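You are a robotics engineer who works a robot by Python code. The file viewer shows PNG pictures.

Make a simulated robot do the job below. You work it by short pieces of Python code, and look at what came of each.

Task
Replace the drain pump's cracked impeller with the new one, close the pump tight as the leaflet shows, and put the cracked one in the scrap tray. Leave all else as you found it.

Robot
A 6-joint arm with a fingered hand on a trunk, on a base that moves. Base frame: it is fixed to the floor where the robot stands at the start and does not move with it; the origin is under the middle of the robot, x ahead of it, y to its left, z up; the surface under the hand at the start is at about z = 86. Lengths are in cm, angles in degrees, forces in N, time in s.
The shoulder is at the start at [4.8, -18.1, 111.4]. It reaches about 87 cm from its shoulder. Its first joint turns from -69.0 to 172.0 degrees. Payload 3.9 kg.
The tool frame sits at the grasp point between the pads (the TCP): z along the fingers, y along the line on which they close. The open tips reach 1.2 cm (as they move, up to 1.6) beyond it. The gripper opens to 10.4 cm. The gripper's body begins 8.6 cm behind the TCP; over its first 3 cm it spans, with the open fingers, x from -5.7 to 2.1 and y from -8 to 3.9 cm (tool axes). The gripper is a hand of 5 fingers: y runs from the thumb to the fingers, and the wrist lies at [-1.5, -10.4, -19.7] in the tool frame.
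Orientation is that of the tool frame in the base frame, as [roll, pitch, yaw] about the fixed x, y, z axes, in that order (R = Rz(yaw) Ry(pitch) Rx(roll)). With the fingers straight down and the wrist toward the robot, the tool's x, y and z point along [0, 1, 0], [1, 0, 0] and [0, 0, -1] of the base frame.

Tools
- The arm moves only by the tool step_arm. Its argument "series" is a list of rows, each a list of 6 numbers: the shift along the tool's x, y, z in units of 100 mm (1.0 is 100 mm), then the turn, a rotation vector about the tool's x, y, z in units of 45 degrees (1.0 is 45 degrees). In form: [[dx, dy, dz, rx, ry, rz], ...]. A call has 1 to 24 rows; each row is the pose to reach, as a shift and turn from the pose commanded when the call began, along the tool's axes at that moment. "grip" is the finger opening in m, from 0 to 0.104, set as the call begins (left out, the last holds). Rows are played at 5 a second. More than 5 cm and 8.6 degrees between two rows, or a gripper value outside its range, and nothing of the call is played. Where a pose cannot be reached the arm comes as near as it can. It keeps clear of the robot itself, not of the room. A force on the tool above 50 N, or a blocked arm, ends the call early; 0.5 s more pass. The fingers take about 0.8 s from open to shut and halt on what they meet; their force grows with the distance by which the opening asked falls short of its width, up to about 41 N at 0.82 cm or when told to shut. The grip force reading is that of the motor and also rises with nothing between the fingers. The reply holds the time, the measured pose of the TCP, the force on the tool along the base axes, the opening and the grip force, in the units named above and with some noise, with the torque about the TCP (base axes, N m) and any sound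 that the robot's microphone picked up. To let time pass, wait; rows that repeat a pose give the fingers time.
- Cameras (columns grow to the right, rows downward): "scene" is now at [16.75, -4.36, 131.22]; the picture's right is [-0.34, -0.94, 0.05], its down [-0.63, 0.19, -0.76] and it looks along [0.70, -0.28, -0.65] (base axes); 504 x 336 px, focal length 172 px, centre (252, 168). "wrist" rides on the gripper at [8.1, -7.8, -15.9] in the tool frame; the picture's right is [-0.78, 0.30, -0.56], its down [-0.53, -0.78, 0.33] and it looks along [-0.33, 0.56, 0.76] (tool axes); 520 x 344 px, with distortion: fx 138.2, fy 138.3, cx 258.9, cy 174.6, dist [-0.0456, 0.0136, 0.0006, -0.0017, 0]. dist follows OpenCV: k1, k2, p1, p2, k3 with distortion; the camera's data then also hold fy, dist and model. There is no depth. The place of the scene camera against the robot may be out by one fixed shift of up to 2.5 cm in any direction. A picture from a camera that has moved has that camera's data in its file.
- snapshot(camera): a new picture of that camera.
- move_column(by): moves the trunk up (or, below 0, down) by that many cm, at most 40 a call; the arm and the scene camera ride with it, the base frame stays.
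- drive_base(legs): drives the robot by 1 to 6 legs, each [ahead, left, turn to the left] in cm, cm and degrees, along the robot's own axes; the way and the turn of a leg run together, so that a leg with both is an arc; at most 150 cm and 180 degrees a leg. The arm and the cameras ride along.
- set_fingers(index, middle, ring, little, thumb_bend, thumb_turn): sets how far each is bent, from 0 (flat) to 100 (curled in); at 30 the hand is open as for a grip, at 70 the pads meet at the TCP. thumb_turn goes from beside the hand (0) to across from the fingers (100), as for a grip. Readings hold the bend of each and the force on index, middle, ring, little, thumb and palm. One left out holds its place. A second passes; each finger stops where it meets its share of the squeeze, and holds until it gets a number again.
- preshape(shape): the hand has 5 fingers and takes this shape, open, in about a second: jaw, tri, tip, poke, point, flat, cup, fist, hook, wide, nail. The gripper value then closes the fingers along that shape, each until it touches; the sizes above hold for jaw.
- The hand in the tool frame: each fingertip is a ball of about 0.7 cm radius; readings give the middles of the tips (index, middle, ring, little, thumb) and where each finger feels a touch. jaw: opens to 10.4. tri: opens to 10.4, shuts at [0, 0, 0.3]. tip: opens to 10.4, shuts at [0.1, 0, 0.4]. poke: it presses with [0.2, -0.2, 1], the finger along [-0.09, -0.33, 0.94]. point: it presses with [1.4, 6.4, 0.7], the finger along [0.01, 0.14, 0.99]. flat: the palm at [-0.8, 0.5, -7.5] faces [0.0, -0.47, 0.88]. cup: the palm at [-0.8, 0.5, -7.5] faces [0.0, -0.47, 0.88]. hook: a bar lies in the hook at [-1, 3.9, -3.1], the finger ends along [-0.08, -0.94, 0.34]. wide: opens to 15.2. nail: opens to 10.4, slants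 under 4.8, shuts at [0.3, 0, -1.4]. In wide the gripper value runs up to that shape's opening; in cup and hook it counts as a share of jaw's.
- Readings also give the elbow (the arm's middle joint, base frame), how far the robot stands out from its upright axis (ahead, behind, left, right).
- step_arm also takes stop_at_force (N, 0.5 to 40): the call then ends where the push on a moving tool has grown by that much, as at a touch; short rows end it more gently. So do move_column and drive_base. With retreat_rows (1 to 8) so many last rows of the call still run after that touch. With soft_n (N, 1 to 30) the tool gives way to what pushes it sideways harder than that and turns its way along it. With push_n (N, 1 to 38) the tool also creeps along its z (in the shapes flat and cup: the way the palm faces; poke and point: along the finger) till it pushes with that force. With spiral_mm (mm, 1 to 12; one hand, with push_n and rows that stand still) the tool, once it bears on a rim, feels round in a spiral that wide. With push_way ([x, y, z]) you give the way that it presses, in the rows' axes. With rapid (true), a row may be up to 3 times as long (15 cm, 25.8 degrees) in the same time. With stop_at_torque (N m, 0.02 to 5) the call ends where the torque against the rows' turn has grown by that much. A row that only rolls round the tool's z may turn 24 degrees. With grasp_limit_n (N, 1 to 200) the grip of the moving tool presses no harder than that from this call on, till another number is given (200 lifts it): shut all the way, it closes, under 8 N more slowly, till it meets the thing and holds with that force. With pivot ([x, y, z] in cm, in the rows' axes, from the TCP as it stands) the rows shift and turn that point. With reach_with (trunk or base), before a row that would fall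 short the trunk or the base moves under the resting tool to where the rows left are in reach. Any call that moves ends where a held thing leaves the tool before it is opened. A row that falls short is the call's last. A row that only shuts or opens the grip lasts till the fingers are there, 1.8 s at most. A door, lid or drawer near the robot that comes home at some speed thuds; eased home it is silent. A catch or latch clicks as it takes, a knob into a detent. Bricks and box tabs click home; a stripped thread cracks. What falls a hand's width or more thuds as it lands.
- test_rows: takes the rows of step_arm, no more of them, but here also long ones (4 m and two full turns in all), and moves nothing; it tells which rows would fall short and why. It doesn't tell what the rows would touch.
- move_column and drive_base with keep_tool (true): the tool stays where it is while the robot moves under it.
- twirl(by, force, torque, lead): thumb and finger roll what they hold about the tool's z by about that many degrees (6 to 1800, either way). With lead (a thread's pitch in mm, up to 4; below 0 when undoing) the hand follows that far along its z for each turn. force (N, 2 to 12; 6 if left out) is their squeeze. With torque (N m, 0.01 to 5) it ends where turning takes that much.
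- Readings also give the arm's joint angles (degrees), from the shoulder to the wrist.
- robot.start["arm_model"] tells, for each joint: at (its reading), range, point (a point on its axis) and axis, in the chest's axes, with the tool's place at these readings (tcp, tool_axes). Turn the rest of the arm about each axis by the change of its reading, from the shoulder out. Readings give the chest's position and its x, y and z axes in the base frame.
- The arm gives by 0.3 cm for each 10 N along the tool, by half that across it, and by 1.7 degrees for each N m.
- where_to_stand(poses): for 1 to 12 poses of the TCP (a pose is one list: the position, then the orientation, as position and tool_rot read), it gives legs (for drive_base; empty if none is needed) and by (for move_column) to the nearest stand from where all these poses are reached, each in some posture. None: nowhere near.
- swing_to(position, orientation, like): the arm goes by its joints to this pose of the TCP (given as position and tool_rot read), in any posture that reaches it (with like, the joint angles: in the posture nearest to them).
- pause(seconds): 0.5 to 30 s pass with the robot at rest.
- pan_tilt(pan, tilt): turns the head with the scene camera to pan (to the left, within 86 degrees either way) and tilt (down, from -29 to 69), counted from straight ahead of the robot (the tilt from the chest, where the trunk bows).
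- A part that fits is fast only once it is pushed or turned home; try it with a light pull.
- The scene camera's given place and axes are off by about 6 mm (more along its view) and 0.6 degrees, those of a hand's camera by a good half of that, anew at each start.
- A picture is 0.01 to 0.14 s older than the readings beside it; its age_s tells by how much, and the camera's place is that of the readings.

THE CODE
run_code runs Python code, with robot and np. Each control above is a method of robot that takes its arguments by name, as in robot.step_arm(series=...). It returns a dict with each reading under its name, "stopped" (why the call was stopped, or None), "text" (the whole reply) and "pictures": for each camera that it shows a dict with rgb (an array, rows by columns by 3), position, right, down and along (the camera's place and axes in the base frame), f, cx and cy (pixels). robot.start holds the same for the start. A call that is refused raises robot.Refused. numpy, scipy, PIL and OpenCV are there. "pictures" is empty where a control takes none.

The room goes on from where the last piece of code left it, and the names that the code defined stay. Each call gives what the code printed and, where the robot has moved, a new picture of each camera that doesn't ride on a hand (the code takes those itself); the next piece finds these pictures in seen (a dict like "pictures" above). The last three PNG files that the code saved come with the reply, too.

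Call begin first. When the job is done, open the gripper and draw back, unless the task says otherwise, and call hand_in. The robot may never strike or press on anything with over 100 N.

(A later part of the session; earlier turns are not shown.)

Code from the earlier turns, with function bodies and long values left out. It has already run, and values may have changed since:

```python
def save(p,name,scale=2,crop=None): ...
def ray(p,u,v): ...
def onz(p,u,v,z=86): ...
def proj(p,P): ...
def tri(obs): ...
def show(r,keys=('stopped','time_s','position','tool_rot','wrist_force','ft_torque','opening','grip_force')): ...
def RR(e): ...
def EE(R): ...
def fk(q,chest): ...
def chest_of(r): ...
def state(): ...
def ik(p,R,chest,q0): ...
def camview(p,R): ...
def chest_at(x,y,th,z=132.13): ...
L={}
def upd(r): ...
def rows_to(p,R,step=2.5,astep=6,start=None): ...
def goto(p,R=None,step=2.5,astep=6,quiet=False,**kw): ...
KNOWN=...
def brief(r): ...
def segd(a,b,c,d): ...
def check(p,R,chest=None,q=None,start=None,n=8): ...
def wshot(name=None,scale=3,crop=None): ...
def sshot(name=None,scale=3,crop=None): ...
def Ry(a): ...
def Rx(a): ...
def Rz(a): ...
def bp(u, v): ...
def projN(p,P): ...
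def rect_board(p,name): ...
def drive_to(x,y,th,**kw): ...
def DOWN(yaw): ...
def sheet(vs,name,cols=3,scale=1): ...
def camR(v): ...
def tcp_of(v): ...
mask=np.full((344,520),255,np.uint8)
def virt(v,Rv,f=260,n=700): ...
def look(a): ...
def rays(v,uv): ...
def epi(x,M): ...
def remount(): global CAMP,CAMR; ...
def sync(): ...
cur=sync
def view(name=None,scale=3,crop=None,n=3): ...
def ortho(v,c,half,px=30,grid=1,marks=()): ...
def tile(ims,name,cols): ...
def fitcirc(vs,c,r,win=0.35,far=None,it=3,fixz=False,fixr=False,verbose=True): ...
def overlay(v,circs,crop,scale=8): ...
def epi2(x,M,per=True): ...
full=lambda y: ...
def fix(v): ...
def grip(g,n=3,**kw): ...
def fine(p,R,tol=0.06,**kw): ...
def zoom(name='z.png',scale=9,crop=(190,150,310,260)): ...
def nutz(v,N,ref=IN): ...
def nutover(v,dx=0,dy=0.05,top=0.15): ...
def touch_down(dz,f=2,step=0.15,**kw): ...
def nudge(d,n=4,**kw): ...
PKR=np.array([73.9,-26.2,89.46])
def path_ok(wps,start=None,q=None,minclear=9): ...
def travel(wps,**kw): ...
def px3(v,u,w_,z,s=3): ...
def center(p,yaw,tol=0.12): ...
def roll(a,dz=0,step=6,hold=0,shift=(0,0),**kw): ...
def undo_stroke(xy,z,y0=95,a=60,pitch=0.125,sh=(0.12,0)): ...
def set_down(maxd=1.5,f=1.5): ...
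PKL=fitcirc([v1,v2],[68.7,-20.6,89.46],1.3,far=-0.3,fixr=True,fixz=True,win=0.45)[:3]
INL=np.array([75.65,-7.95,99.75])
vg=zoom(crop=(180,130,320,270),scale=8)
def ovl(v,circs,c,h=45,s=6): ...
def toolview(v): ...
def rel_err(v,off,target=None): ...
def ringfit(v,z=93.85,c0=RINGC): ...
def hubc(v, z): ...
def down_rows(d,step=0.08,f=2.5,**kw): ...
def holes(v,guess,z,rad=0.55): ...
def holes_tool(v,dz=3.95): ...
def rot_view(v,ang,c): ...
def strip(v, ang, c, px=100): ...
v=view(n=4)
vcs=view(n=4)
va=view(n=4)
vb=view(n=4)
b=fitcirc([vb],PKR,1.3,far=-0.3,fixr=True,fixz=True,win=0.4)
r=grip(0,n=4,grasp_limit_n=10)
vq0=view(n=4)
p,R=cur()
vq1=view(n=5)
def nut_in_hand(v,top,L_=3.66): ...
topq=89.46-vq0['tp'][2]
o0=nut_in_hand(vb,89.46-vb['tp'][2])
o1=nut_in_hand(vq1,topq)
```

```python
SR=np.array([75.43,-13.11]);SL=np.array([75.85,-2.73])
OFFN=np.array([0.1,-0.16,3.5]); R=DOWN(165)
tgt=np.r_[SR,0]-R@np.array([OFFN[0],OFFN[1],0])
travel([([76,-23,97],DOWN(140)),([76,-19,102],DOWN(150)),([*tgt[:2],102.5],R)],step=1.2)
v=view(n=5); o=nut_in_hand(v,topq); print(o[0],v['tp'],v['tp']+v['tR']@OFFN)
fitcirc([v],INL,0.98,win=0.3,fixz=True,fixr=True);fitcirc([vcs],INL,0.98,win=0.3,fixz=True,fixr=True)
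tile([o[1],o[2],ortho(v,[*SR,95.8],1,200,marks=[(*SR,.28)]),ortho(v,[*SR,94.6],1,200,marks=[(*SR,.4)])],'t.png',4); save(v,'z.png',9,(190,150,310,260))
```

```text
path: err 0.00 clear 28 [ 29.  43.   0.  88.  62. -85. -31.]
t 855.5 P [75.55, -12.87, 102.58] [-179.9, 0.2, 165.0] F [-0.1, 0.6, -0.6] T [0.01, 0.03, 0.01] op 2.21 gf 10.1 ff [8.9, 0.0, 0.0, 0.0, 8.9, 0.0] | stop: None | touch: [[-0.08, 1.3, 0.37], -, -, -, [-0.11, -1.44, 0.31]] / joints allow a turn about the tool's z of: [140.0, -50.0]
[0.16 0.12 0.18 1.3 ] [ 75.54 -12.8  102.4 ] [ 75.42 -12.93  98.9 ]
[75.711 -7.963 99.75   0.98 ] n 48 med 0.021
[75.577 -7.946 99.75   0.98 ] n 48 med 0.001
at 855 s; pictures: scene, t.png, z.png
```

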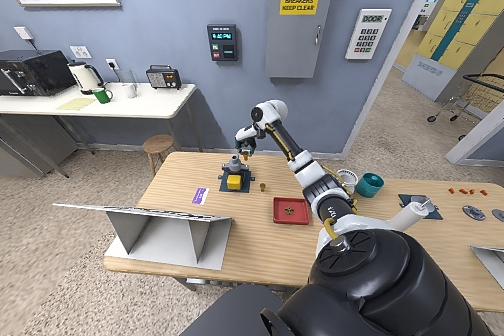

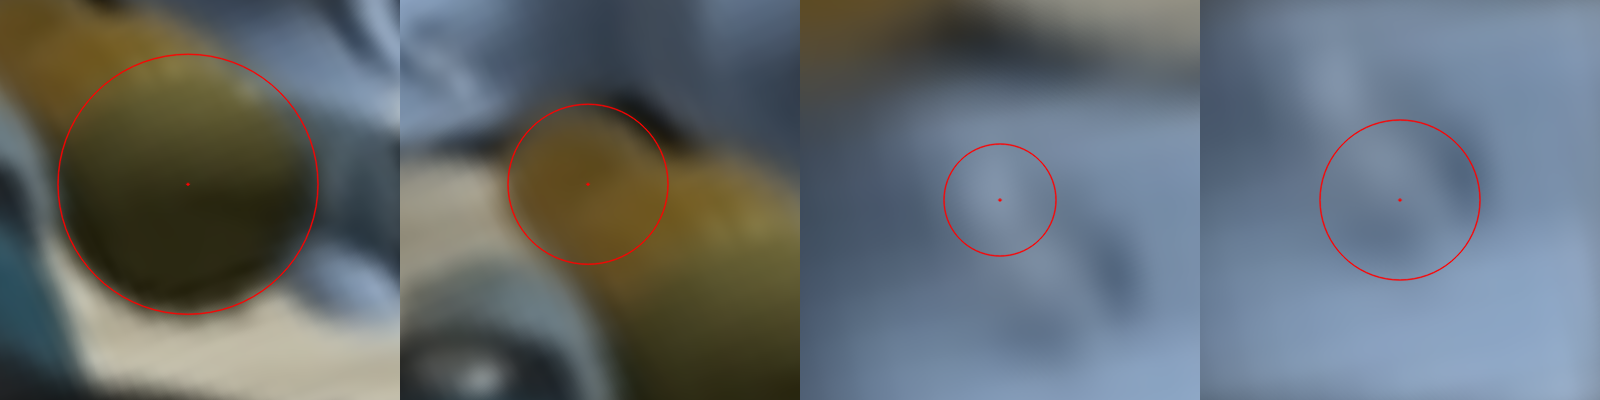

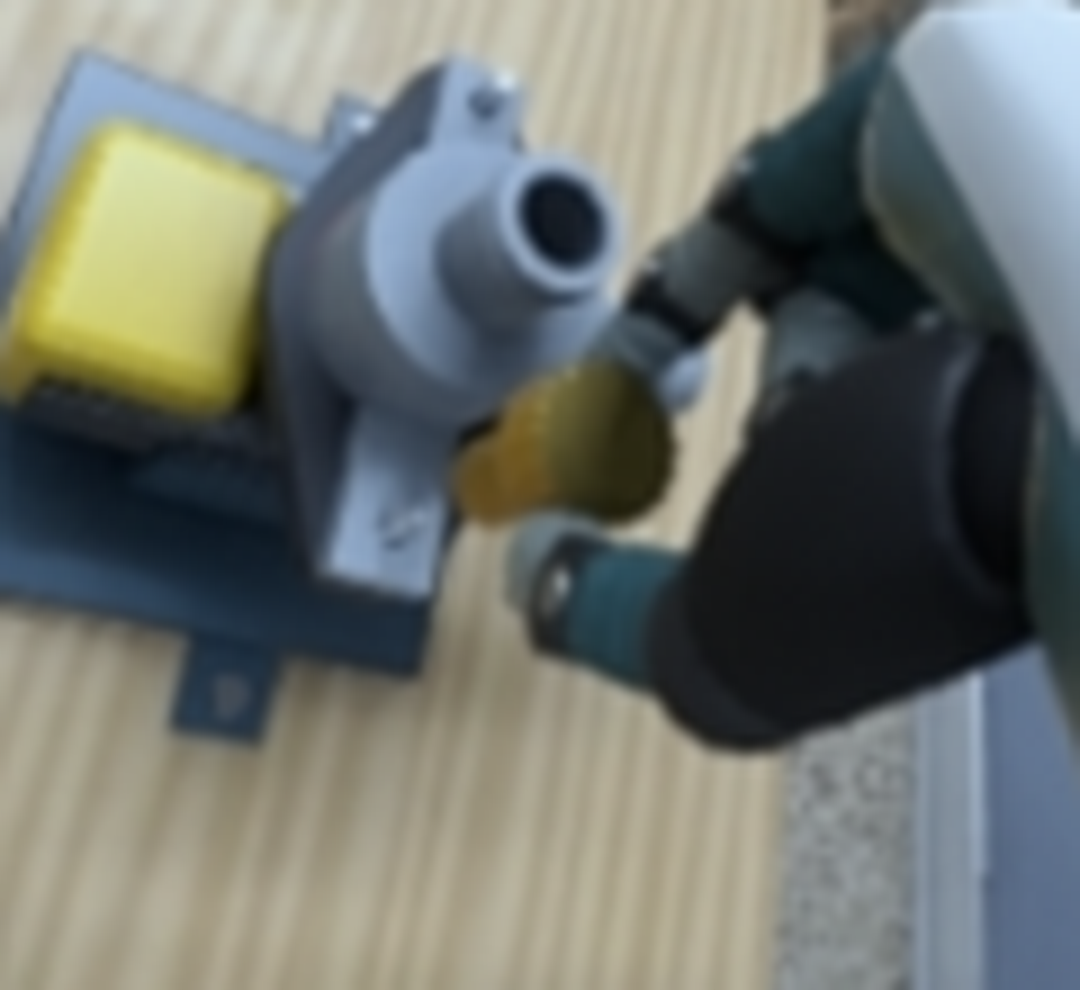

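```python
OFFN=np.array([0.1,-0.13,3.5])
def align_nut(S,off,n=4,tol=0.05,ref=True):
    for i in range(n):
        v=view(n=3); d=np.zeros(2)
        if ref: d=fitcirc([v],INL,0.98,win=0.3,fixz=True,fixr=True,verbose=False)[:2]-INL[:2]
        e=S+d-(v['tp']+v['tR']@off)[:2]; print(v['tp'],'ref',d,'err',e)
        if np.linalg.norm(e)<tol: break
        nudge([float(e[0]*.8),float(e[1]*.8),0],n=3)
tgt=np.r_[SR,0]-R@np.array([OFFN[0],OFFN[1],0])
goto([*tgt[:2],99.9],R,step=0.6,stop_at_force=3)
align_nut(SR,OFFN)
r=down_rows(1.5,f=2.5)
v=view(n=4); o=nut_in_hand(v,topq); print(o[0],v['tp'])
tile([o[1],o[2]],'t.png',2)
```

```text
t 857.5 P [75.57, -13.1, 100.15] [-179.9, 0.2, 165.0] F [-0.6, -1.5, -1.5] T [0.01, 0.02, 0.0] op 2.21 gf 9.7 ff [8.8, 0.1, 0.0, 0.0, 8.8, 0.1] | stop: None | touch: [[-0.03, 1.24, 0.4], -, -, -, [0.04, -1.29, 0.28]] / joints allow a turn about the tool's z of: [150.0, -60.0]
[ 75.58 -13.26 100.04] ref [ 0.13 -0.15] err [0.1  0.12]
nudge [0.07659522838777094, 0.09370049655297948, 0] P [75.54, -13.06, 99.97] meanF [-0.05, -0.19, -1.17] T [0.01, 0.02, 0.01] op 2.21 None
[ 75.55 -13.07 100.06] ref [0.09 0.01] err [0.1  0.08]
nudge [0.07982669049365541, 0.06137204735760804, 0] P [75.57, -12.91, 99.99] meanF [-0.23, 0.29, -0.47] T [-0.01, 0.0, 0.01] op 2.21 None
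[ 75.6  -12.96  99.89] ref [ 0.02 -0.06] err [-0.03 -0.1 ]
nudge [-0.025497586883409442, -0.08224925557866102, 0] P [75.56, -12.91, 99.99] meanF [-0.29, 0.55, -0.7] T [-0.01, 0.0, 0.01] op 2.21 None
[ 75.59 -12.96  99.89] ref [ 0.02 -0.06] err [-0.03 -0.1 ]
nudge [-0.020448272557371184, -0.07869127356797208, 0] P [75.6, -13.06, 99.91] meanF [-0.16, -0.09, -0.74] T [-0.01, -0.01, 0.0] op 2.21 None
t 863.4 P [75.73, -13.08, 99.32] [-179.9, 0.2, 165.0] F [-0.1, -0.1, 0.8] T [-0.04, 0.0, 0.0] op 2.2 gf 9.9 ff [9.2, 0.0, 0.0, 0.0, 9.5, 0.1] | stop: stopped in row 13: the force on the tool changed by as much as was asked; the commanded pose now lies on the row's line, as far along as the tool got | touch: [[0.05, 1.18, 0.41], -, -, -, [0.0, -1.42, 0.3]] / joints allow a turn about the tool's z of: [160.0, -60.0] / stopped in row 13: the force on the tool changed by as much as was asked; the commanded pose now lies on the row's line, as far along as the tool got
[0.14 0.14 0.18 1.3 ] [ 75.64 -13.16  99.25]
at 863 s; pictures: scene, t.png
```

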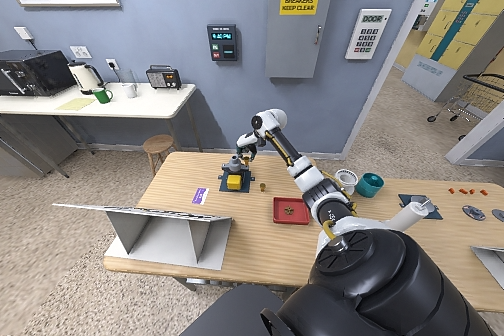

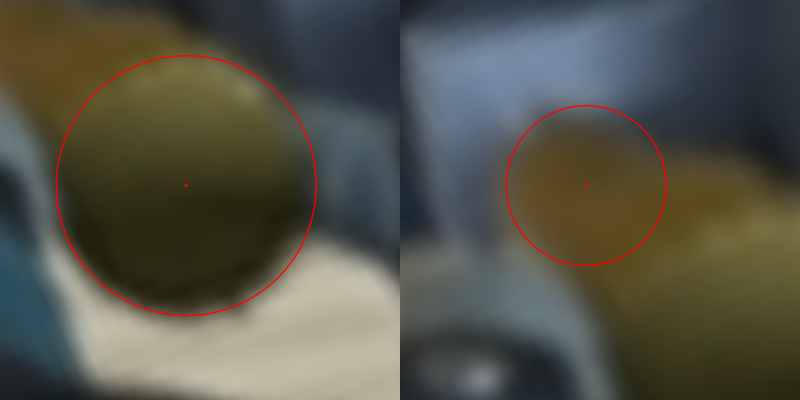

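```python
nudge([-0.12,0.11,0.2],n=4)
v=view(n=3); print(v['tp'],(v['tp']+v['tR']@OFFN)[:2],fitcirc([v],INL,0.98,win=0.3,fixz=True,fixr=True,verbose=False)[:2]-INL[:2])
r=down_rows(1.0,f=2.5)
v=view(n=3); print(v['tp'],(v['tp']+v['tR']@OFFN)[:2],fitcirc([v],INL,0.98,win=0.3,fixz=True,fixr=True,verbose=False)[:2]-INL[:2])
o=nut_in_hand(v,topq); print(o[0]); tile([o[1],o[2]],'t.png',2)
```

```text
nudge [-0.12, 0.11, 0.2] P [75.45, -13.04, 99.36] meanF [-0.1, 0.06, -0.65] T [-0.01, 0.02, -0.02] op 2.19 None
[ 75.32 -13.11  99.37] [ 75.19 -13.22] [-0.13 -0.15]
t 867.5 P [75.53, -13.04, 98.5] [-179.9, 0.2, 164.9] F [2.2, 0.8, -1.0] T [0.02, -0.06, -0.02] op 2.0 gf 10.3 ff [9.4, 0.1, 0.1, 0.0, 8.0, 0.1] | stop: stopped in row 13: the force on the tool changed by as much as was asked; the commanded pose now lies on the row's line, as far along as the tool got | touch: [[0.02, 1.31, 0.43], -, -, -, [0.02, -1.35, 0.24]] / joints allow a turn about the tool's z of: [160.0, -60.0] / stopped in row 13: the force on the tool changed by as much as was asked; the commanded pose now lies on the row's line, as far along as the tool got
[ 75.6  -13.13  98.56] [ 75.48 -13.25] [ 0.11 -0.14]
[0.14 0.12 0.18 1.3 ]
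at 867 s; pictures: scene, t.png
```

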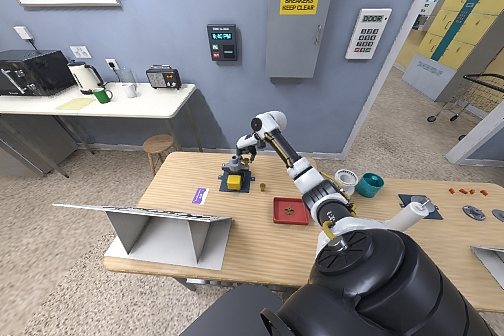

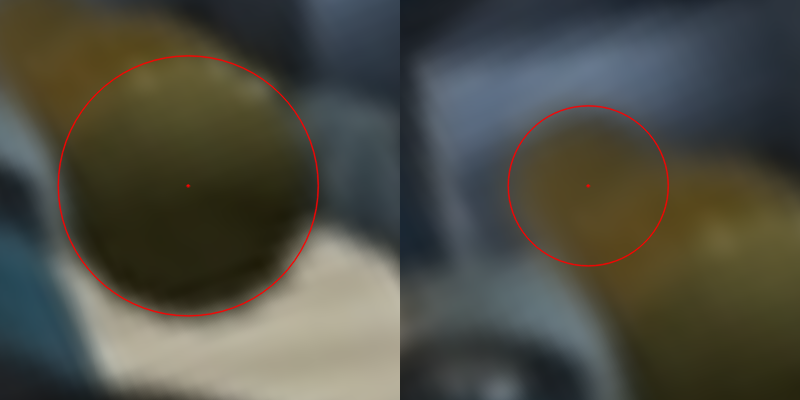

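```python
nudge([0.08,0.03,-0.08],n=4)
for k in range(4):
    r=roll(-20,dz=-0.007,step=4,hold=2,pivot=[0.1,-0.1,0],stop_at_torque=0.15); print(r['position'],r['tool_rot'],r.get('mean force'),r['ft_torque'],r['stopped'],[l for l in r['text'].split('\n') if not l.startswith(KNOWN)])
    if r['stopped']: break
r=nudge([0,0,0.2],n=5); r=nudge([0,0,0.15],n=5)
```

```text
nudge [0.08, 0.03, -0.08] P [75.54, -13.05, 98.49] meanF [2.17, 1.32, -0.41] T [0.05, -0.01, -0.04] op 2.0 None
[75.49, -13.08, 98.5] [180.0, -0.2, 145.4] [2.28, 0.18, -0.04] [0.04, -0.04, 0.04] None ['mean force: [2.28, 0.18, -0.04]', 'touch: [[0.01, 1.34, 0.4], -, -, -, [0.04, -1.33, 0.23]]', "joints allow a turn about the tool's z of: [140.0, -80.0]"]
[75.52, -13.16, 98.54] [-179.9, -0.3, 125.0] [1.62, 0.52, -0.39] [0.04, -0.03, 0.01] None ['mean force: [1.62, 0.52, -0.39]', 'touch: [[0.03, 1.26, 0.42], -, -, -, [0.16, -1.32, 0.32]]', "joints allow a turn about the tool's z of: [120.0, -100.0]"]
[75.49, -13.19, 98.59] [179.9, 0.0, 105.1] [-1.31, 0.29, -0.4] [-0.01, 0.02, 0.03] None ['mean force: [-1.31, 0.29, -0.4]', 'touch: [[0.03, 1.28, 0.38], -, -, -, [0.0, -1.31, 0.31]]', "joints allow a turn about the tool's z of: [100.0, -120.0]"]
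[75.44, -13.14, 98.55] [179.9, 0.1, 85.5] [-0.96, 0.67, 1.54] [0.02, 0.04, 0.0] None ['mean force: [-0.96, 0.67, 1.54]', 'touch: [[0.02, 1.2, 0.4], -, -, -, [-0.05, -1.43, 0.32]]', "joints allow a turn about the tool's z of: [80.0, -140.0]"]
nudge [0, 0, 0.2] P [75.44, -13.13, 98.6] meanF [-1.36, 0.93, -1.78] T [0.01, 0.01, 0.0] op 1.95 None
nudge [0, 0, 0.15] P [75.46, -13.15, 98.63] meanF [-1.38, 1.31, -4.35] T [0.0, 0.01, 0.01] op 1.92 None
at 877 s; pictures: scene
```

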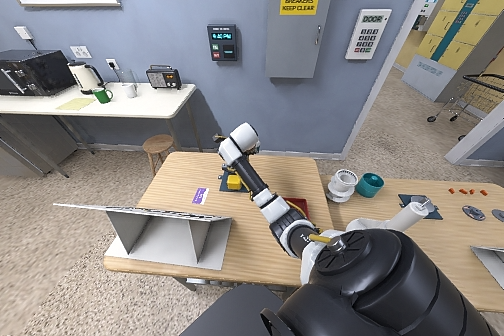

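```python
def extra(r): return [l for l in r['text'].split('\n') if not l.startswith(KNOWN+('mean force','touch','joints allow'))]
def tight_stroke(xy,z,y0,a,lim=10,tq=0.1,step=5,sh=(0,0)):
    center(np.r_[xy,z],y0)
    r=grip(0,n=4,grasp_limit_n=lim)
    if r['opening']<1.7 or r['opening']>2.6: brief(r); return 'badgrip'
    t=r['touch']
    r=roll(-a,dz=-0.125*a/360,step=step,hold=2,shift=sh,stop_at_torque=tq)
    print('z %.2f'%z,'touch',t[0],t[4],'F',r.get('mean force') or r['wrist_force'],'tq',r['ft_torque'][2],'yaw',r['tool_rot'][2],'op',r['opening'],extra(r))
    if r['stopped']: return 'stopped'
    grip(3.4,n=1)
    r=roll(a,step=8,shift=(-sh[0],-sh[1]))
    return 'on'
nudge([0,0,-0.3],n=2); grip(3.4,n=2); r=roll(75,step=8)
zR=98.55; nR=80
for i in range(8):
    s_=tight_stroke(SR,zR,160,75); nR+=75; zR=max(98.22,zR-0.026)
    if s_!='on': print(s_); break
v=zoom(); print(nR,nutz(v,np.r_[SR,98.36],ref=np.r_[INL,.98]))
```

```text
nudge [0, 0, -0.3] P [75.46, -13.15, 98.58] meanF None T [-0.01, 0.02, -0.01] op 1.92 None
z 98.55 touch [-0.02, 1.5, 0.4] [0.04, -1.24, 0.31] F [-1.67, 0.92, 0.13] tq 0.06 yaw 84.7 op 2.18 []
z 98.52 touch [0.08, 1.51, 0.43] [0.01, -1.19, 0.29] F [-1.28, 2.2, -0.03] tq 0.02 yaw 84.5 op 2.32 []
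z 98.50 touch [0.16, 1.48, 0.45] [-0.02, -1.1, 0.29] F [-1.47, 0.86, 0.18] tq 0.02 yaw 84.6 op 2.39 []
z 98.47 touch [-0.09, 1.68, 0.3] [0.07, -0.99, 0.18] F [-1.37, 5.35, -0.1] tq 0.04 yaw 84.7 op 2.41 []
z 98.45 touch [0.07, 1.52, 0.41] [0.04, -1.2, 0.15] F [-2.39, 1.03, 0.76] tq 0.04 yaw 84.4 op 2.13 []
z 98.42 touch [-0.05, 1.4, 0.43] [0.13, -1.15, 0.29] F [-1.87, 1.29, 0.0] tq 0.03 yaw 84.8 op 2.32 []
z 98.39 touch [0.09, 1.38, 0.25] [0.04, -1.28, 0.17] F [-1.48, 1.84, 1.71] tq 0.02 yaw 84.9 op 2.26 []
z 98.37 touch [0.19, 1.55, 0.42] [0.11, -1.25, 0.28] F [-4.44, -1.25, -0.52] tq 0.03 yaw 84.9 op 2.13 []
680 (0.157, array([0.09, 0.07]), array([ 0.01, -0.02]))
at 960 s; pictures: scene, z.png
```

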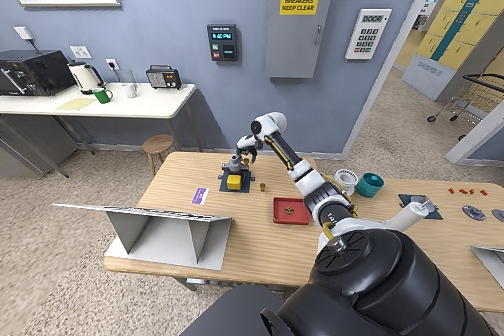

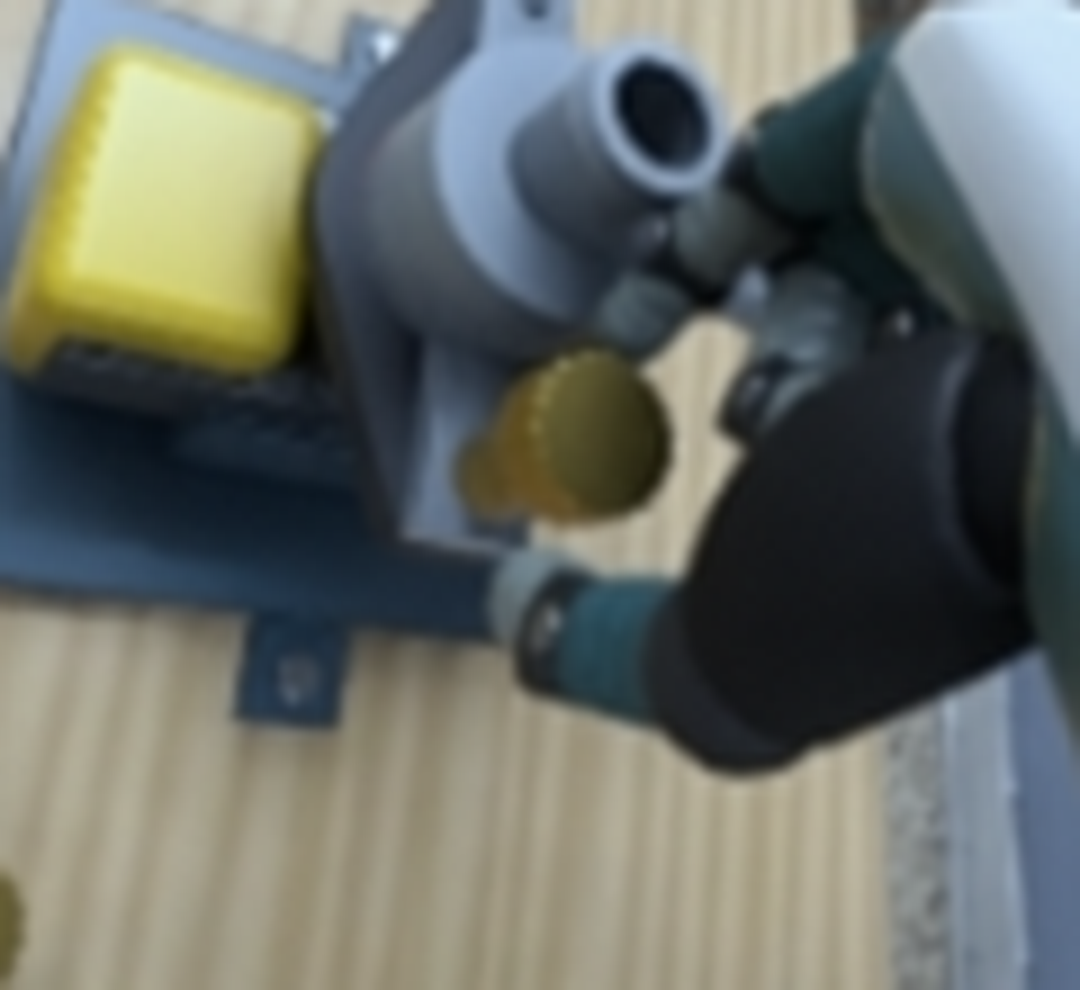

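```python
for i in range(14):
    s_=tight_stroke(SR+[0.03,0.08],zR,160,75,sh=(-0.05,0)); zR=max(98.22,zR-0.026)
    if s_!='on': nR+=160-L['r']['tool_rot'][2]; print(s_); break
    nR+=75
v=zoom(); print(nR,nutz(v,np.r_[SR,98.36],ref=np.r_[INL,.98]))
```

```text
z 98.34 touch [0.04, 1.42, 0.43] [0.01, -1.24, 0.36] F [-0.63, 1.44, 0.16] tq 0.06 yaw 84.9 op 2.08 []
z 98.32 touch [0.08, 1.56, 0.39] [-0.03, -1.18, 0.34] F [-1.72, 1.39, 1.56] tq 0.05 yaw 84.9 op 2.37 []
z 98.29 touch [0.0, 1.33, 0.43] [0.05, -1.35, 0.23] F [-1.07, -2.52, -0.07] tq 0.03 yaw 84.8 op 2.24 []
z 98.26 touch [0.04, 1.31, 0.49] [0.03, -1.44, 0.41] F [2.27, -1.42, 0.57] tq 0.03 yaw 84.6 op 2.07 []
z 98.24 touch [-0.01, 1.25, 0.37] [0.16, -1.4, 0.19] F [2.36, -2.15, 1.51] tq 0.0 yaw 84.6 op 2.12 []
z 98.22 touch [-0.07, 1.36, 0.39] [0.02, -1.19, 0.33] F [2.3, 4.11, 0.11] tq 0.04 yaw 84.7 op 2.08 []
z 98.22 touch [0.08, 1.36, 0.32] [0.07, -1.3, 0.37] F [-0.64, -3.35, -0.09] tq 0.06 yaw 84.7 op 2.2 []
z 98.22 touch [0.03, 1.3, 0.41] [0.04, -1.3, 0.27] F [2.49, -1.51, 0.2] tq 0.05 yaw 84.9 op 2.12 []
z 98.22 touch [0.1, 1.25, 0.39] [-0.18, -1.41, 0.26] F [3.33, 0.79, 0.48] tq 0.03 yaw 84.9 op 2.08 []
z 98.22 touch [-0.01, 1.21, 0.35] [-0.02, -1.48, 0.25] F [1.53, -3.15, 0.58] tq 0.03 yaw 84.6 op 2.09 []
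z 98.22 touch [0.08, 1.35, 0.42] [0.01, -1.31, 0.21] F [2.79, 1.35, -0.06] tq 0.09 yaw 85.1 op 2.31 []
z 98.22 touch [-0.06, 1.24, 0.4] [-0.03, -1.41, 0.23] F [0.4, 1.8, 0.0] tq 0.11 yaw 125.6 op 2.15 ['stopped in row 8: the torque grew by the amount asked; the commanded pose is now the measured one']
stopped
1539.4 (-0.04, array([-0.09,  0.05]), array([-0.04,  0.13]))
at 1076 s; pictures: scene, z.png
```

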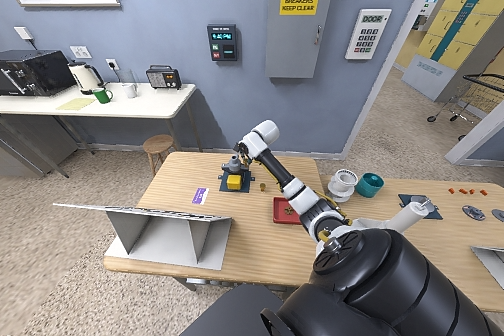

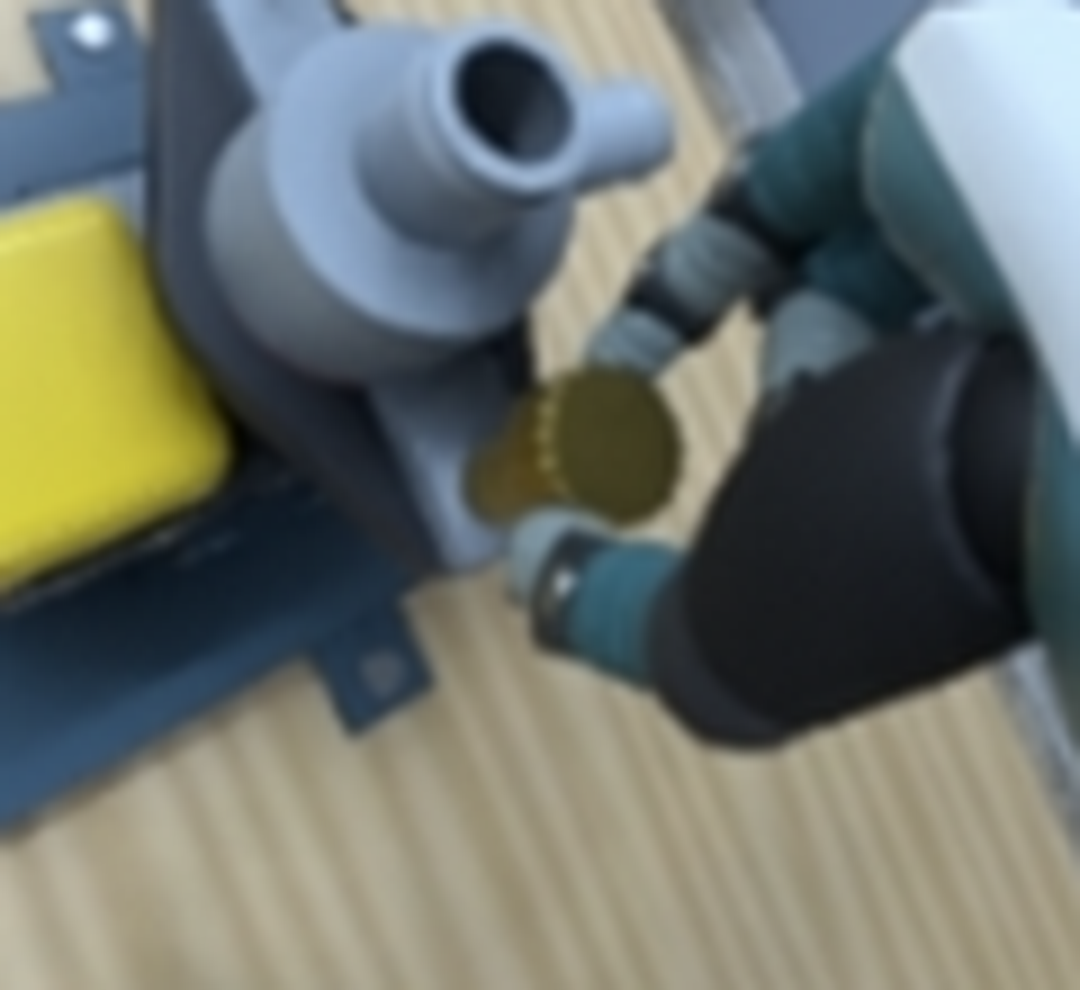

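```python
grip(4.0,n=3)
p,R=cur(); goto(p+[0,0,4.5],R,step=1,stop_at_force=4)
travel([([73,-17.5,102.5],DOWN(135)),([70,-20,98],DOWN(140)),([*PKL[:2],93.5],DOWN(140))],step=1.2)
va=view(n=4); a=fitcirc([va],PKL,1.3,far=-0.3,fixr=True,fixz=True,win=0.4)
r=goto([PKL[0]+0.05,PKL[1]-0.04,89.3],DOWN(140),step=0.5,stop_at_force=3)
vb=view(n=4); b=fitcirc([vb],PKL,1.3,far=-0.3,fixr=True,fixz=True,win=0.4); print(vb['tp'],vb['tR'].T@(b[:3]-vb['tp']))
tile([overlay(vb,[b],(215,165,295,235),9)],'t.png',1)
```

```text
t 1080.1 P [75.47, -12.89, 102.75] [179.8, -0.1, 125.4] F [-0.1, -0.4, 0.5] T [0.01, 0.0, 0.01] op 4.03 gf 0.0 ff [0.1, 0.0, 0.0, 0.1, 0.0, 0.0] | stop: None | joints allow a turn about the tool's z of: [100.0, -90.0]
path: err 0.00 clear 31 [-14.  61.   0. 109.  51. -50.  11.]
t 1085.1 P [68.72, -20.54, 93.52] [-179.8, 0.4, 140.4] F [0.5, 0.5, 0.0] T [0.0, 0.01, -0.02] op 4.03 gf 0.1 ff [0.1, 0.1, 0.0, 0.0, 0.1, 0.1] | stop: None | joints allow a turn about the tool's z of: [120.0, -90.0]
[ 68.688 -20.683  89.46    1.3  ] n 28 med 0.004
t 1087.2 P [68.49, -20.46, 89.31] [-179.9, 0.2, 139.9] F [-0.2, -0.5, -0.3] T [0.03, -0.02, 0.02] op 4.03 gf 0.0 ff [0.0, 0.1, 0.0, 0.0, 0.1, 0.1] | stop: None | joints allow a turn about the tool's z of: [130.0, -90.0]
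[ 68.59  -20.602  89.46    1.3  ] n 12 med 0.002
[ 68.58 -20.5   89.42] [-0.07 -0.07 -0.04]
at 1087 s; pictures: scene, t.png
```

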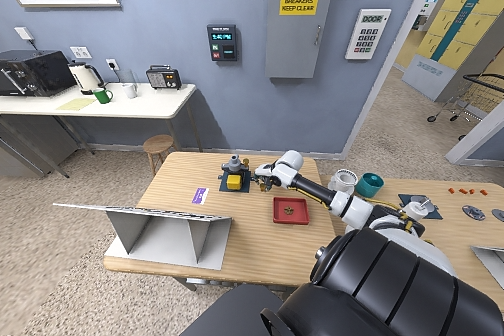

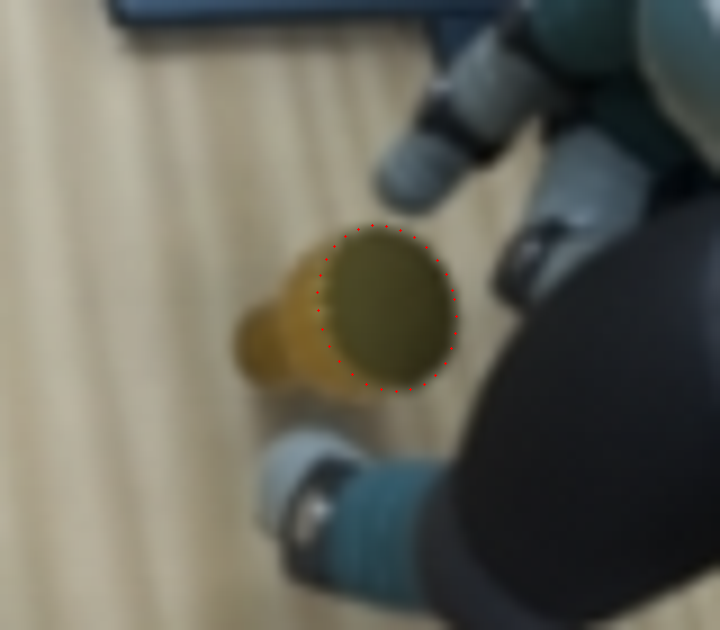

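```python
nudge([0.06,-0.07,-0.1],n=3)
grip(3.1,n=2)
r=grip(0,n=8,grasp_limit_n=3); brief(r)
r=grip(0,n=4,grasp_limit_n=10); brief(r)
vq0=view(n=4); topq=89.46-np.mean([vq0['tp'][2],r['position'][2]]);print(topq)
p,R=cur(); goto(p+[0,0,4],R,step=0.8)
vq1=view(n=5); o1=nut_in_hand(vq1,topq);print(o1[0])
travel([([69.5,-20,99],DOWN(140)),([71,-17,105.5],DOWN(140)),([74,-3,105.5],DOWN(150)),([*SL,104],DOWN(155)),([*SL,102],DOWN(155))],step=1.3)
v=view(n=5); o=nut_in_hand(v,topq); print(o[0],v['tp']); fitcirc([v],INL,0.98,win=0.3,fixz=True,fixr=True)
tile([o1[1],o1[2],o[1],o[2],ortho(v,[*SL,95.8],1,200,marks=[(*SL,.28)]),ortho(v,[*SL,94.6],1,200,marks=[(*SL,.4)])],'t.png',4); save(v,'z.png',9,(190,150,310,260))
```

```text
nudge [0.06, -0.07, -0.1] P [68.76, -20.75, 89.15] meanF [0.0, -0.13, -0.01] T [0.02, -0.02, 0.03] op 4.03 None
t 1091.4 P [68.76, -20.75, 89.16] [-179.9, 0.2, 139.9] F [0.0, -0.2, -1.0] T [-0.01, 0.01, -0.04] op 2.55 gf 2.5 ff [2.2, 0.0, 0.0, 0.0, 2.0, 0.0] | stop: None | mean force: [-0.03, 0.23, 0.14] / touch: [[0.09, 1.41, 0.43], -, -, -, [0.16, -1.37, 0.22]] / joints allow a turn about the tool's z of: [130.0, -90.0]
t 1092.3 P [68.76, -20.75, 89.15] [-179.9, 0.2, 139.9] F [-0.1, -0.6, 0.4] T [-0.05, 0.0, 0.0] op 2.46 gf 10.3 ff [8.4, 0.0, 0.1, 0.1, 8.6, 0.0] | stop: None | mean force: [-0.28, -0.16, -0.17] / touch: [[0.08, 1.42, 0.3], -, -, -, [0.07, -1.29, 0.24]] / joints allow a turn about the tool's z of: [130.0, -90.0]
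0.2706416265819911
t 1093.8 P [68.73, -20.71, 93.27] [-179.6, -0.1, 139.8] F [-0.5, -0.9, -1.0] T [0.0, -0.01, 0.01] op 2.45 gf 10.0 ff [8.4, 0.1, 0.0, 0.0, 8.5, 0.1] | stop: None | touch: [[0.04, 1.47, 0.28], -, -, -, [0.09, -1.28, 0.14]] / joints allow a turn about the tool's z of: [120.0, -90.0]
[0.07 0.01 0.27 1.3 ]
path: err 0.00 clear 19 [ 38.  24.   0.  82.  38. -87. -23.]
t 1101.7 P [75.91, -2.75, 101.93] [179.9, -0.3, 155.3] F [-0.2, -0.2, -2.0] T [-0.03, -0.01, 0.01] op 2.42 gf 9.8 ff [8.3, 0.0, 0.1, 0.0, 8.4, 0.0] | stop: None | touch: [[0.13, 1.36, 0.25], -, -, -, [0.1, -1.24, 0.16]] / joints allow a turn about the tool's z of: [150.0, -50.0]
[ 0.08 -0.01  0.27  1.3 ] [ 75.96  -2.82 101.9 ]
Traceback (most recent call last):
  File "code91", line 10, in <module>
    v=view(n=5); o=nut_in_hand(v,topq); print(o[0],v['tp']); fitcirc([v],INL,0.98,win=0.3,fixz=True,fixr=True)
                                                             ~~~~~~~^^^^^^^^^^^^^^^^^^^^^^^^^^^^^^^^^^^^^^^^^^
  File "code25", line 21, in fitcirc
    s=least_squares(f,x,loss='cauchy',f_scale=0.04);x=s.x
  File "code25", line 19, in f
    Q=O+D*((y[2]-O[:,2])/D[:,2])[:,None]
                 ~^^^^^
IndexError: too many indices for array: array is 1-dimensional, but 2 were indexed
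at 1102 s; pictures: scene
```

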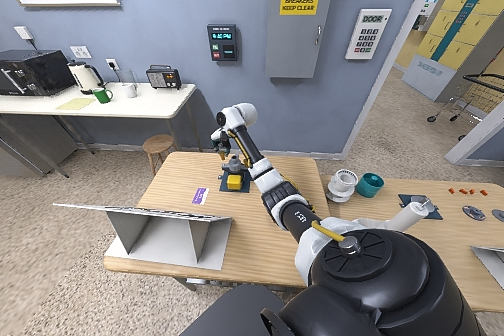

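```python
mask[:]=255
x=fitcirc([v],INL,0.98,win=0.3,fixz=True,fixr=True)
tile([o1[1],o1[2],o[1],o[2],ortho(v,[*SL,95.8],1,200,marks=[(*SL,.28)]),ortho(v,[*SL,94.6],1,200,marks=[(*SL,.4)]),ortho(v,INL,2,100,marks=[(x[0],x[1],.98)])],'t.png',4); save(v,'z.png',8,(190,150,310,270))
```

```text
[75.674 -7.926 99.75   0.98 ] n 48 med 0.023
at 1102 s; pictures: t.png, z.png
```

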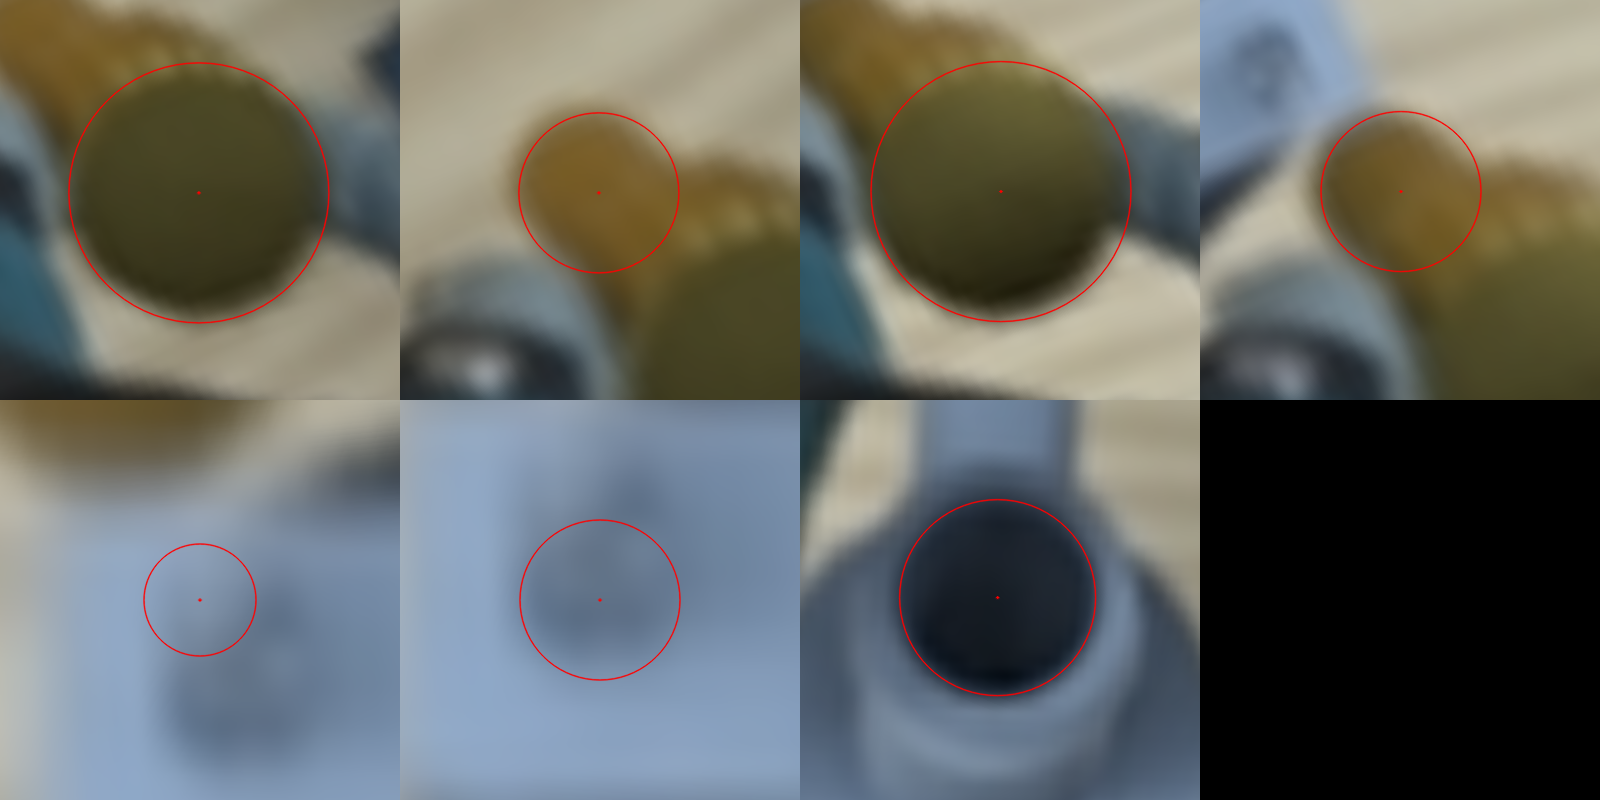

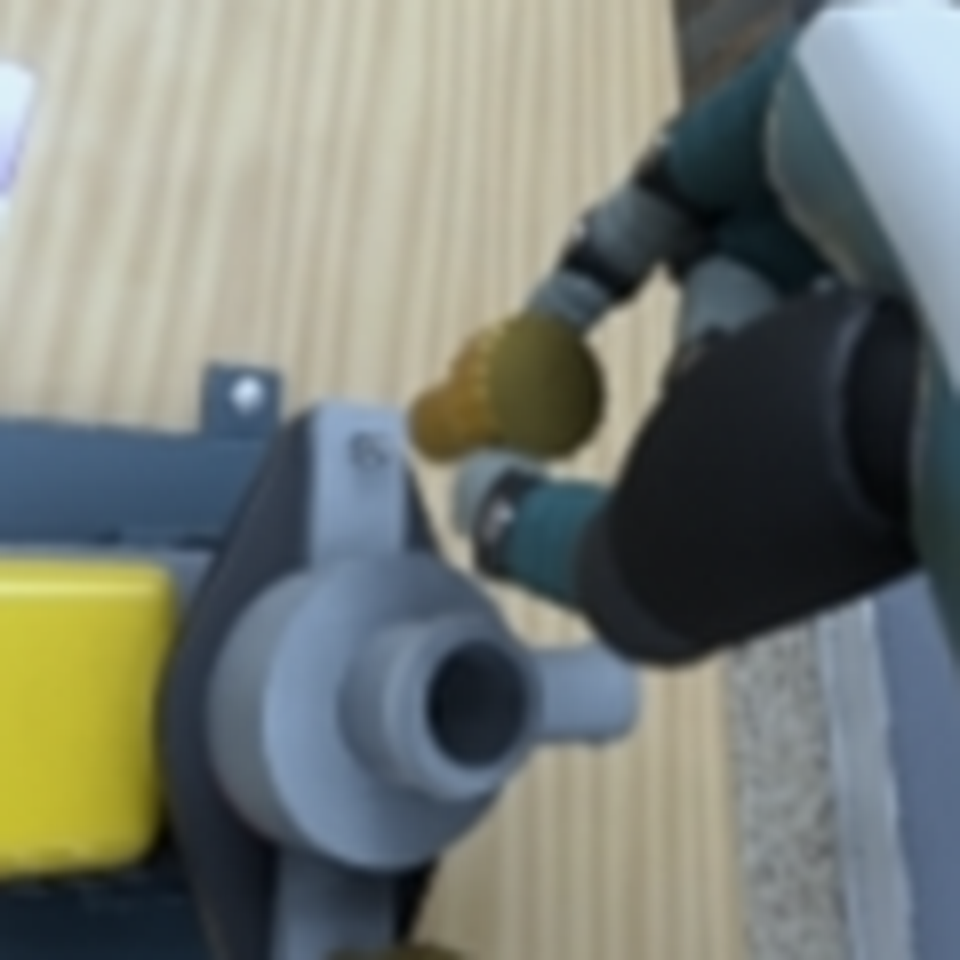

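```python
OFFN=np.array([0.13,-0.05,3.45]); R=DOWN(155)
tgt=np.r_[SL,0]-R@np.array([OFFN[0],OFFN[1],0])
goto([*tgt[:2],99.75],R,step=0.6,stop_at_force=3)
align_nut(SL,OFFN,n=3,tol=0.06)
r=down_rows(1.4,f=2.5)
v=view(n=3); print(v['tp'],(v['tp']+v['tR']@OFFN)[:2]-SL,fitcirc([v],INL,0.98,win=0.3,fixz=True,fixr=True,verbose=False)[:2]-INL[:2])
o=nut_in_hand(v,topq); print(o[0]); tile([o[1],o[2]],'t.png',2)
```

```text
t 1102.9 P [75.92, -2.77, 99.78] [-180.0, 0.3, 154.7] F [0.0, -0.4, -1.1] T [0.01, 0.0, -0.02] op 2.42 gf 9.7 ff [8.3, 0.0, 0.0, 0.1, 8.5, 0.1] | stop: None | touch: [[0.09, 1.42, 0.26], -, -, -, [0.11, -1.27, 0.2]] / joints allow a turn about the tool's z of: [140.0, -50.0]
[75.91 -2.8  99.83] ref [-0.    0.05] err [0.06 0.12]
nudge [0.04978923584559425, 0.09391604681225729, 0] P [75.97, -2.54, 99.72] meanF [0.41, 0.29, -0.68] T [-0.03, 0.02, 0.01] op 2.42 None
[75.89 -2.59 99.74] ref [-0.15  0.09] err [-0.07 -0.06]
nudge [-0.05477426370813419, -0.0469085205782033, 0] P [75.92, -2.57, 99.68] meanF [0.41, -0.02, -0.61] T [0.01, 0.0, 0.0] op 2.42 None
[75.84 -2.62 99.71] ref [-0.15  0.08] err [-0.01 -0.04]
t 1108.7 P [75.97, -2.68, 98.29] [179.9, 0.4, 154.7] F [2.0, -1.2, -0.7] T [0.0, -0.03, -0.03] op 2.43 gf 9.9 ff [8.5, 0.0, 0.0, 0.0, 8.6, 0.0] | stop: stopped in row 18: the force on the tool changed by as much as was asked; the commanded pose now lies on the row's line, as far along as the tool got | touch: [[0.07, 1.39, 0.4], -, -, -, [0.13, -1.26, 0.21]] / joints allow a turn about the tool's z of: [140.0, -50.0] / stopped in row 18: the force on the tool changed by as much as was asked; the commanded pose now lies on the row's line, as far along as the tool got
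[75.93 -2.67 98.33] [-0.04  0.06] [-0.12  0.08]
[0.09 0.07 0.27 1.3 ]
at 1109 s; pictures: scene, t.png
```

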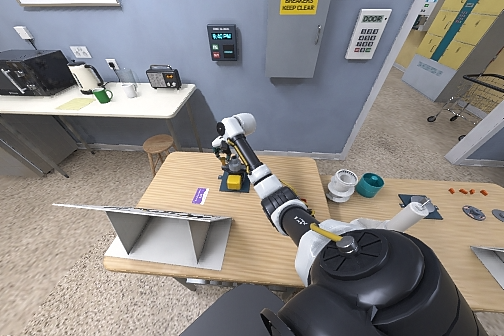

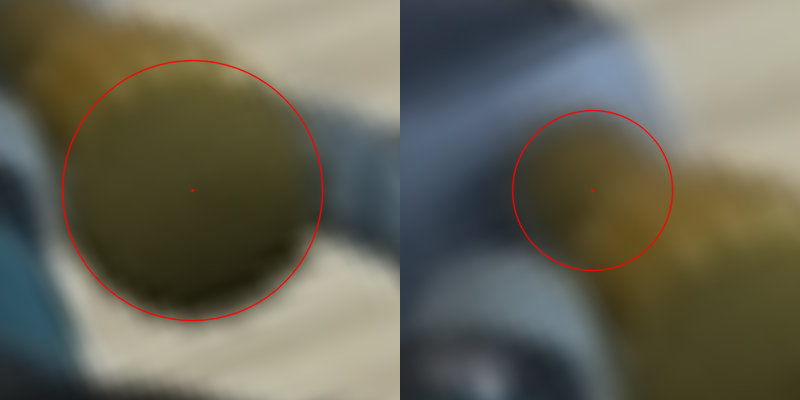

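```python
r=nudge([0.07,-0.04,0],n=5)
for dz in (0.1,0.1,0.1,-0.1,-0.1,-0.1,-0.08):
    r=nudge([0,0,dz],n=5)
    if r['mean force'][2]>2.5: break
```

```text
nudge [0.07, -0.04, 0] P [76.02, -2.69, 98.28] meanF [0.22, -0.95, -1.32] T [0.02, 0.0, 0.02] op 2.4 None
nudge [0, 0, 0.1] P [76.01, -2.7, 98.31] meanF [0.85, 0.1, -2.2] T [0.01, 0.0, -0.02] op 2.4 None
nudge [0, 0, 0.1] P [76.06, -2.71, 98.53] meanF [0.29, 0.19, -1.35] T [-0.02, 0.04, 0.02] op 2.42 None
nudge [0, 0, 0.1] P [76.13, -2.68, 98.76] meanF [-0.21, -0.15, -0.84] T [0.02, 0.06, -0.01] op 2.42 None
nudge [0, 0, -0.1] P [76.01, -2.64, 98.69] meanF [0.01, 0.05, -1.12] T [0.02, -0.03, -0.02] op 2.42 None
nudge [0, 0, -0.1] P [76.04, -2.58, 98.56] meanF [0.16, 0.17, -0.89] T [-0.04, 0.03, -0.01] op 2.32 None
nudge [0, 0, -0.1] P [75.99, -2.61, 98.34] meanF [0.08, 0.11, -0.66] T [-0.01, 0.02, 0.0] op 2.32 None
nudge [0, 0, -0.08] P [75.96, -2.61, 98.3] meanF [0.68, -0.02, 0.7] T [0.0, -0.01, 0.01] op 2.32 None
at 1118 s; pictures: scene
```

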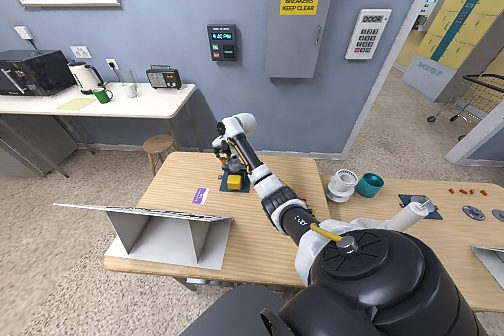

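```python
nudge([0.02,0,-0.03],n=2)
for k in range(3):
    r=roll(-20,dz=-0.007,step=4,hold=2,pivot=[0.1,-0.05,0],shift=(-0.04,0),stop_at_torque=0.15); print(r['position'],r['tool_rot'],r.get('mean force'),r['ft_torque'],r['stopped'],extra(r))
    if r['stopped']: break
r=nudge([0,0,0.2],n=5); r=nudge([0,0,0.15],n=5)
if r['mean force'][2]>-3: r=nudge([0,0,0.15],n=5)
```

```text
nudge [0.02, 0, -0.03] P [76.07, -2.59, 98.44] meanF None T [-0.01, -0.01, -0.02] op 2.32 None
[76.05, -2.62, 98.43] [180.0, 0.0, 134.8] [0.19, -1.64, 0.45] [-0.04, 0.03, 0.06] None []
[75.94, -2.75, 98.34] [-179.9, -0.1, 114.8] [0.66, -1.61, 1.54] [-0.04, -0.04, 0.01] None []
[75.76, -2.8, 98.45] [179.9, 0.1, 94.7] [0.55, -3.33, 1.2] [-0.01, 0.04, 0.01] None []
nudge [0, 0, 0.2] P [75.76, -2.79, 98.47] meanF [0.26, -3.01, -0.52] T [-0.01, 0.02, 0.06] op 2.35 None
nudge [0, 0, 0.15] P [75.73, -2.79, 98.49] meanF [0.78, -2.9, -2.12] T [-0.01, -0.01, 0.0] op 2.28 None
nudge [0, 0, 0.15] P [75.77, -2.78, 98.52] meanF [1.2, -2.92, -4.6] T [-0.02, -0.02, 0.0] op 2.29 None
at 1126 s; pictures: scene
```

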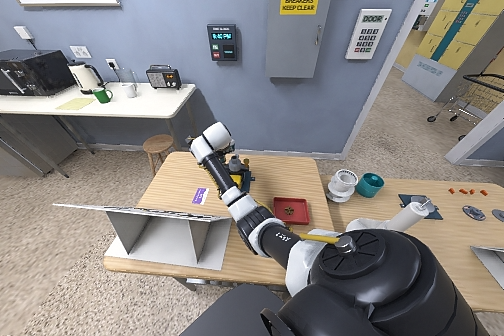

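```python
nudge([0,0,-0.42],n=2); grip(3.4,n=2); nudge([0,0,0.15],n=2); r=roll(60,step=8)
zL=98.55; nL=60
for i in range(13):
    s_=tight_stroke(SL+[0.08,0.03],zL,155,60,sh=(-0.12,-0.03)); zL=max(98.28,zL-0.018)
    if s_!='on': nL+=155-L['r']['tool_rot'][2]; print(s_); break
    nL+=60
v=zoom(crop=(190,150,310,270),scale=8); print(nL,nutz(v,np.r_[SL,98.36],ref=np.r_[INL,.98]))
```

```text
nudge [0, 0, -0.42] P [75.8, -2.8, 98.36] meanF None T [-0.01, 0.01, 0.01] op 2.29 None
nudge [0, 0, 0.15] P [75.95, -2.75, 98.52] meanF None T [0.01, 0.01, 0.0] op 3.51 None
z 98.55 touch [0.04, 1.41, 0.43] [0.1, -1.3, 0.43] F [-0.58, -1.8, -0.23] tq 0.05 yaw 94.7 op 2.41 []
z 98.53 touch [0.13, 1.42, 0.41] [0.04, -1.19, 0.3] F [2.11, 0.49, 0.4] tq 0.05 yaw 94.9 op 2.18 []
z 98.51 touch [0.07, 1.33, 0.41] [0.09, -1.36, 0.32] F [1.32, -0.11, -0.29] tq 0.01 yaw 95.1 op 2.2 []
z 98.50 touch [-0.01, 1.3, 0.44] [0.03, -1.28, 0.32] F [-0.17, 0.09, -0.04] tq 0.05 yaw 95.0 op 2.09 []
z 98.48 touch [0.02, 1.19, 0.4] [0.01, -1.33, 0.33] F [1.61, -0.74, 0.06] tq 0.01 yaw 94.6 op 2.1 []
z 98.46 touch [0.09, 1.48, 0.28] [0.02, -1.18, 0.19] F [-2.28, 0.32, 0.14] tq 0.02 yaw 95.0 op 2.51 []
z 98.44 touch [0.2, 1.28, 0.36] [0.06, -1.41, 0.22] F [1.51, -1.85, 0.44] tq 0.05 yaw 94.9 op 2.34 []
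z 98.42 touch [-0.06, 1.41, 0.3] [-0.02, -1.23, 0.32] F [1.65, 0.22, 0.9] tq 0.02 yaw 95.1 op 2.14 []
z 98.41 touch [0.11, 1.35, 0.41] [-0.05, -1.3, 0.25] F [3.74, 0.41, -0.13] tq 0.0 yaw 95.1 op 2.03 []
z 98.39 touch [0.03, 1.25, 0.36] [0.04, -1.28, 0.21] F [2.45, 0.9, 0.27] tq 0.04 yaw 95.0 op 2.25 []
z 98.37 touch [0.06, 1.23, 0.43] [-0.04, -1.32, 0.16] F [2.53, 0.35, 0.15] tq 0.02 yaw 94.9 op 2.14 []
z 98.35 touch [0.02, 1.4, 0.37] [0.03, -1.24, 0.32] F [1.55, 0.79, -0.53] tq 0.06 yaw 95.0 op 2.24 []
z 98.33 touch [0.03, 1.39, 0.4] [-0.02, -1.2, 0.2] F [2.71, 0.65, 0.14] tq 0.03 yaw 95.0 op 2.18 []
840 (0.117, array([ 0.  , -0.01]), array([-0.1 ,  0.03]))
at 1244 s; pictures: scene, z.png
```

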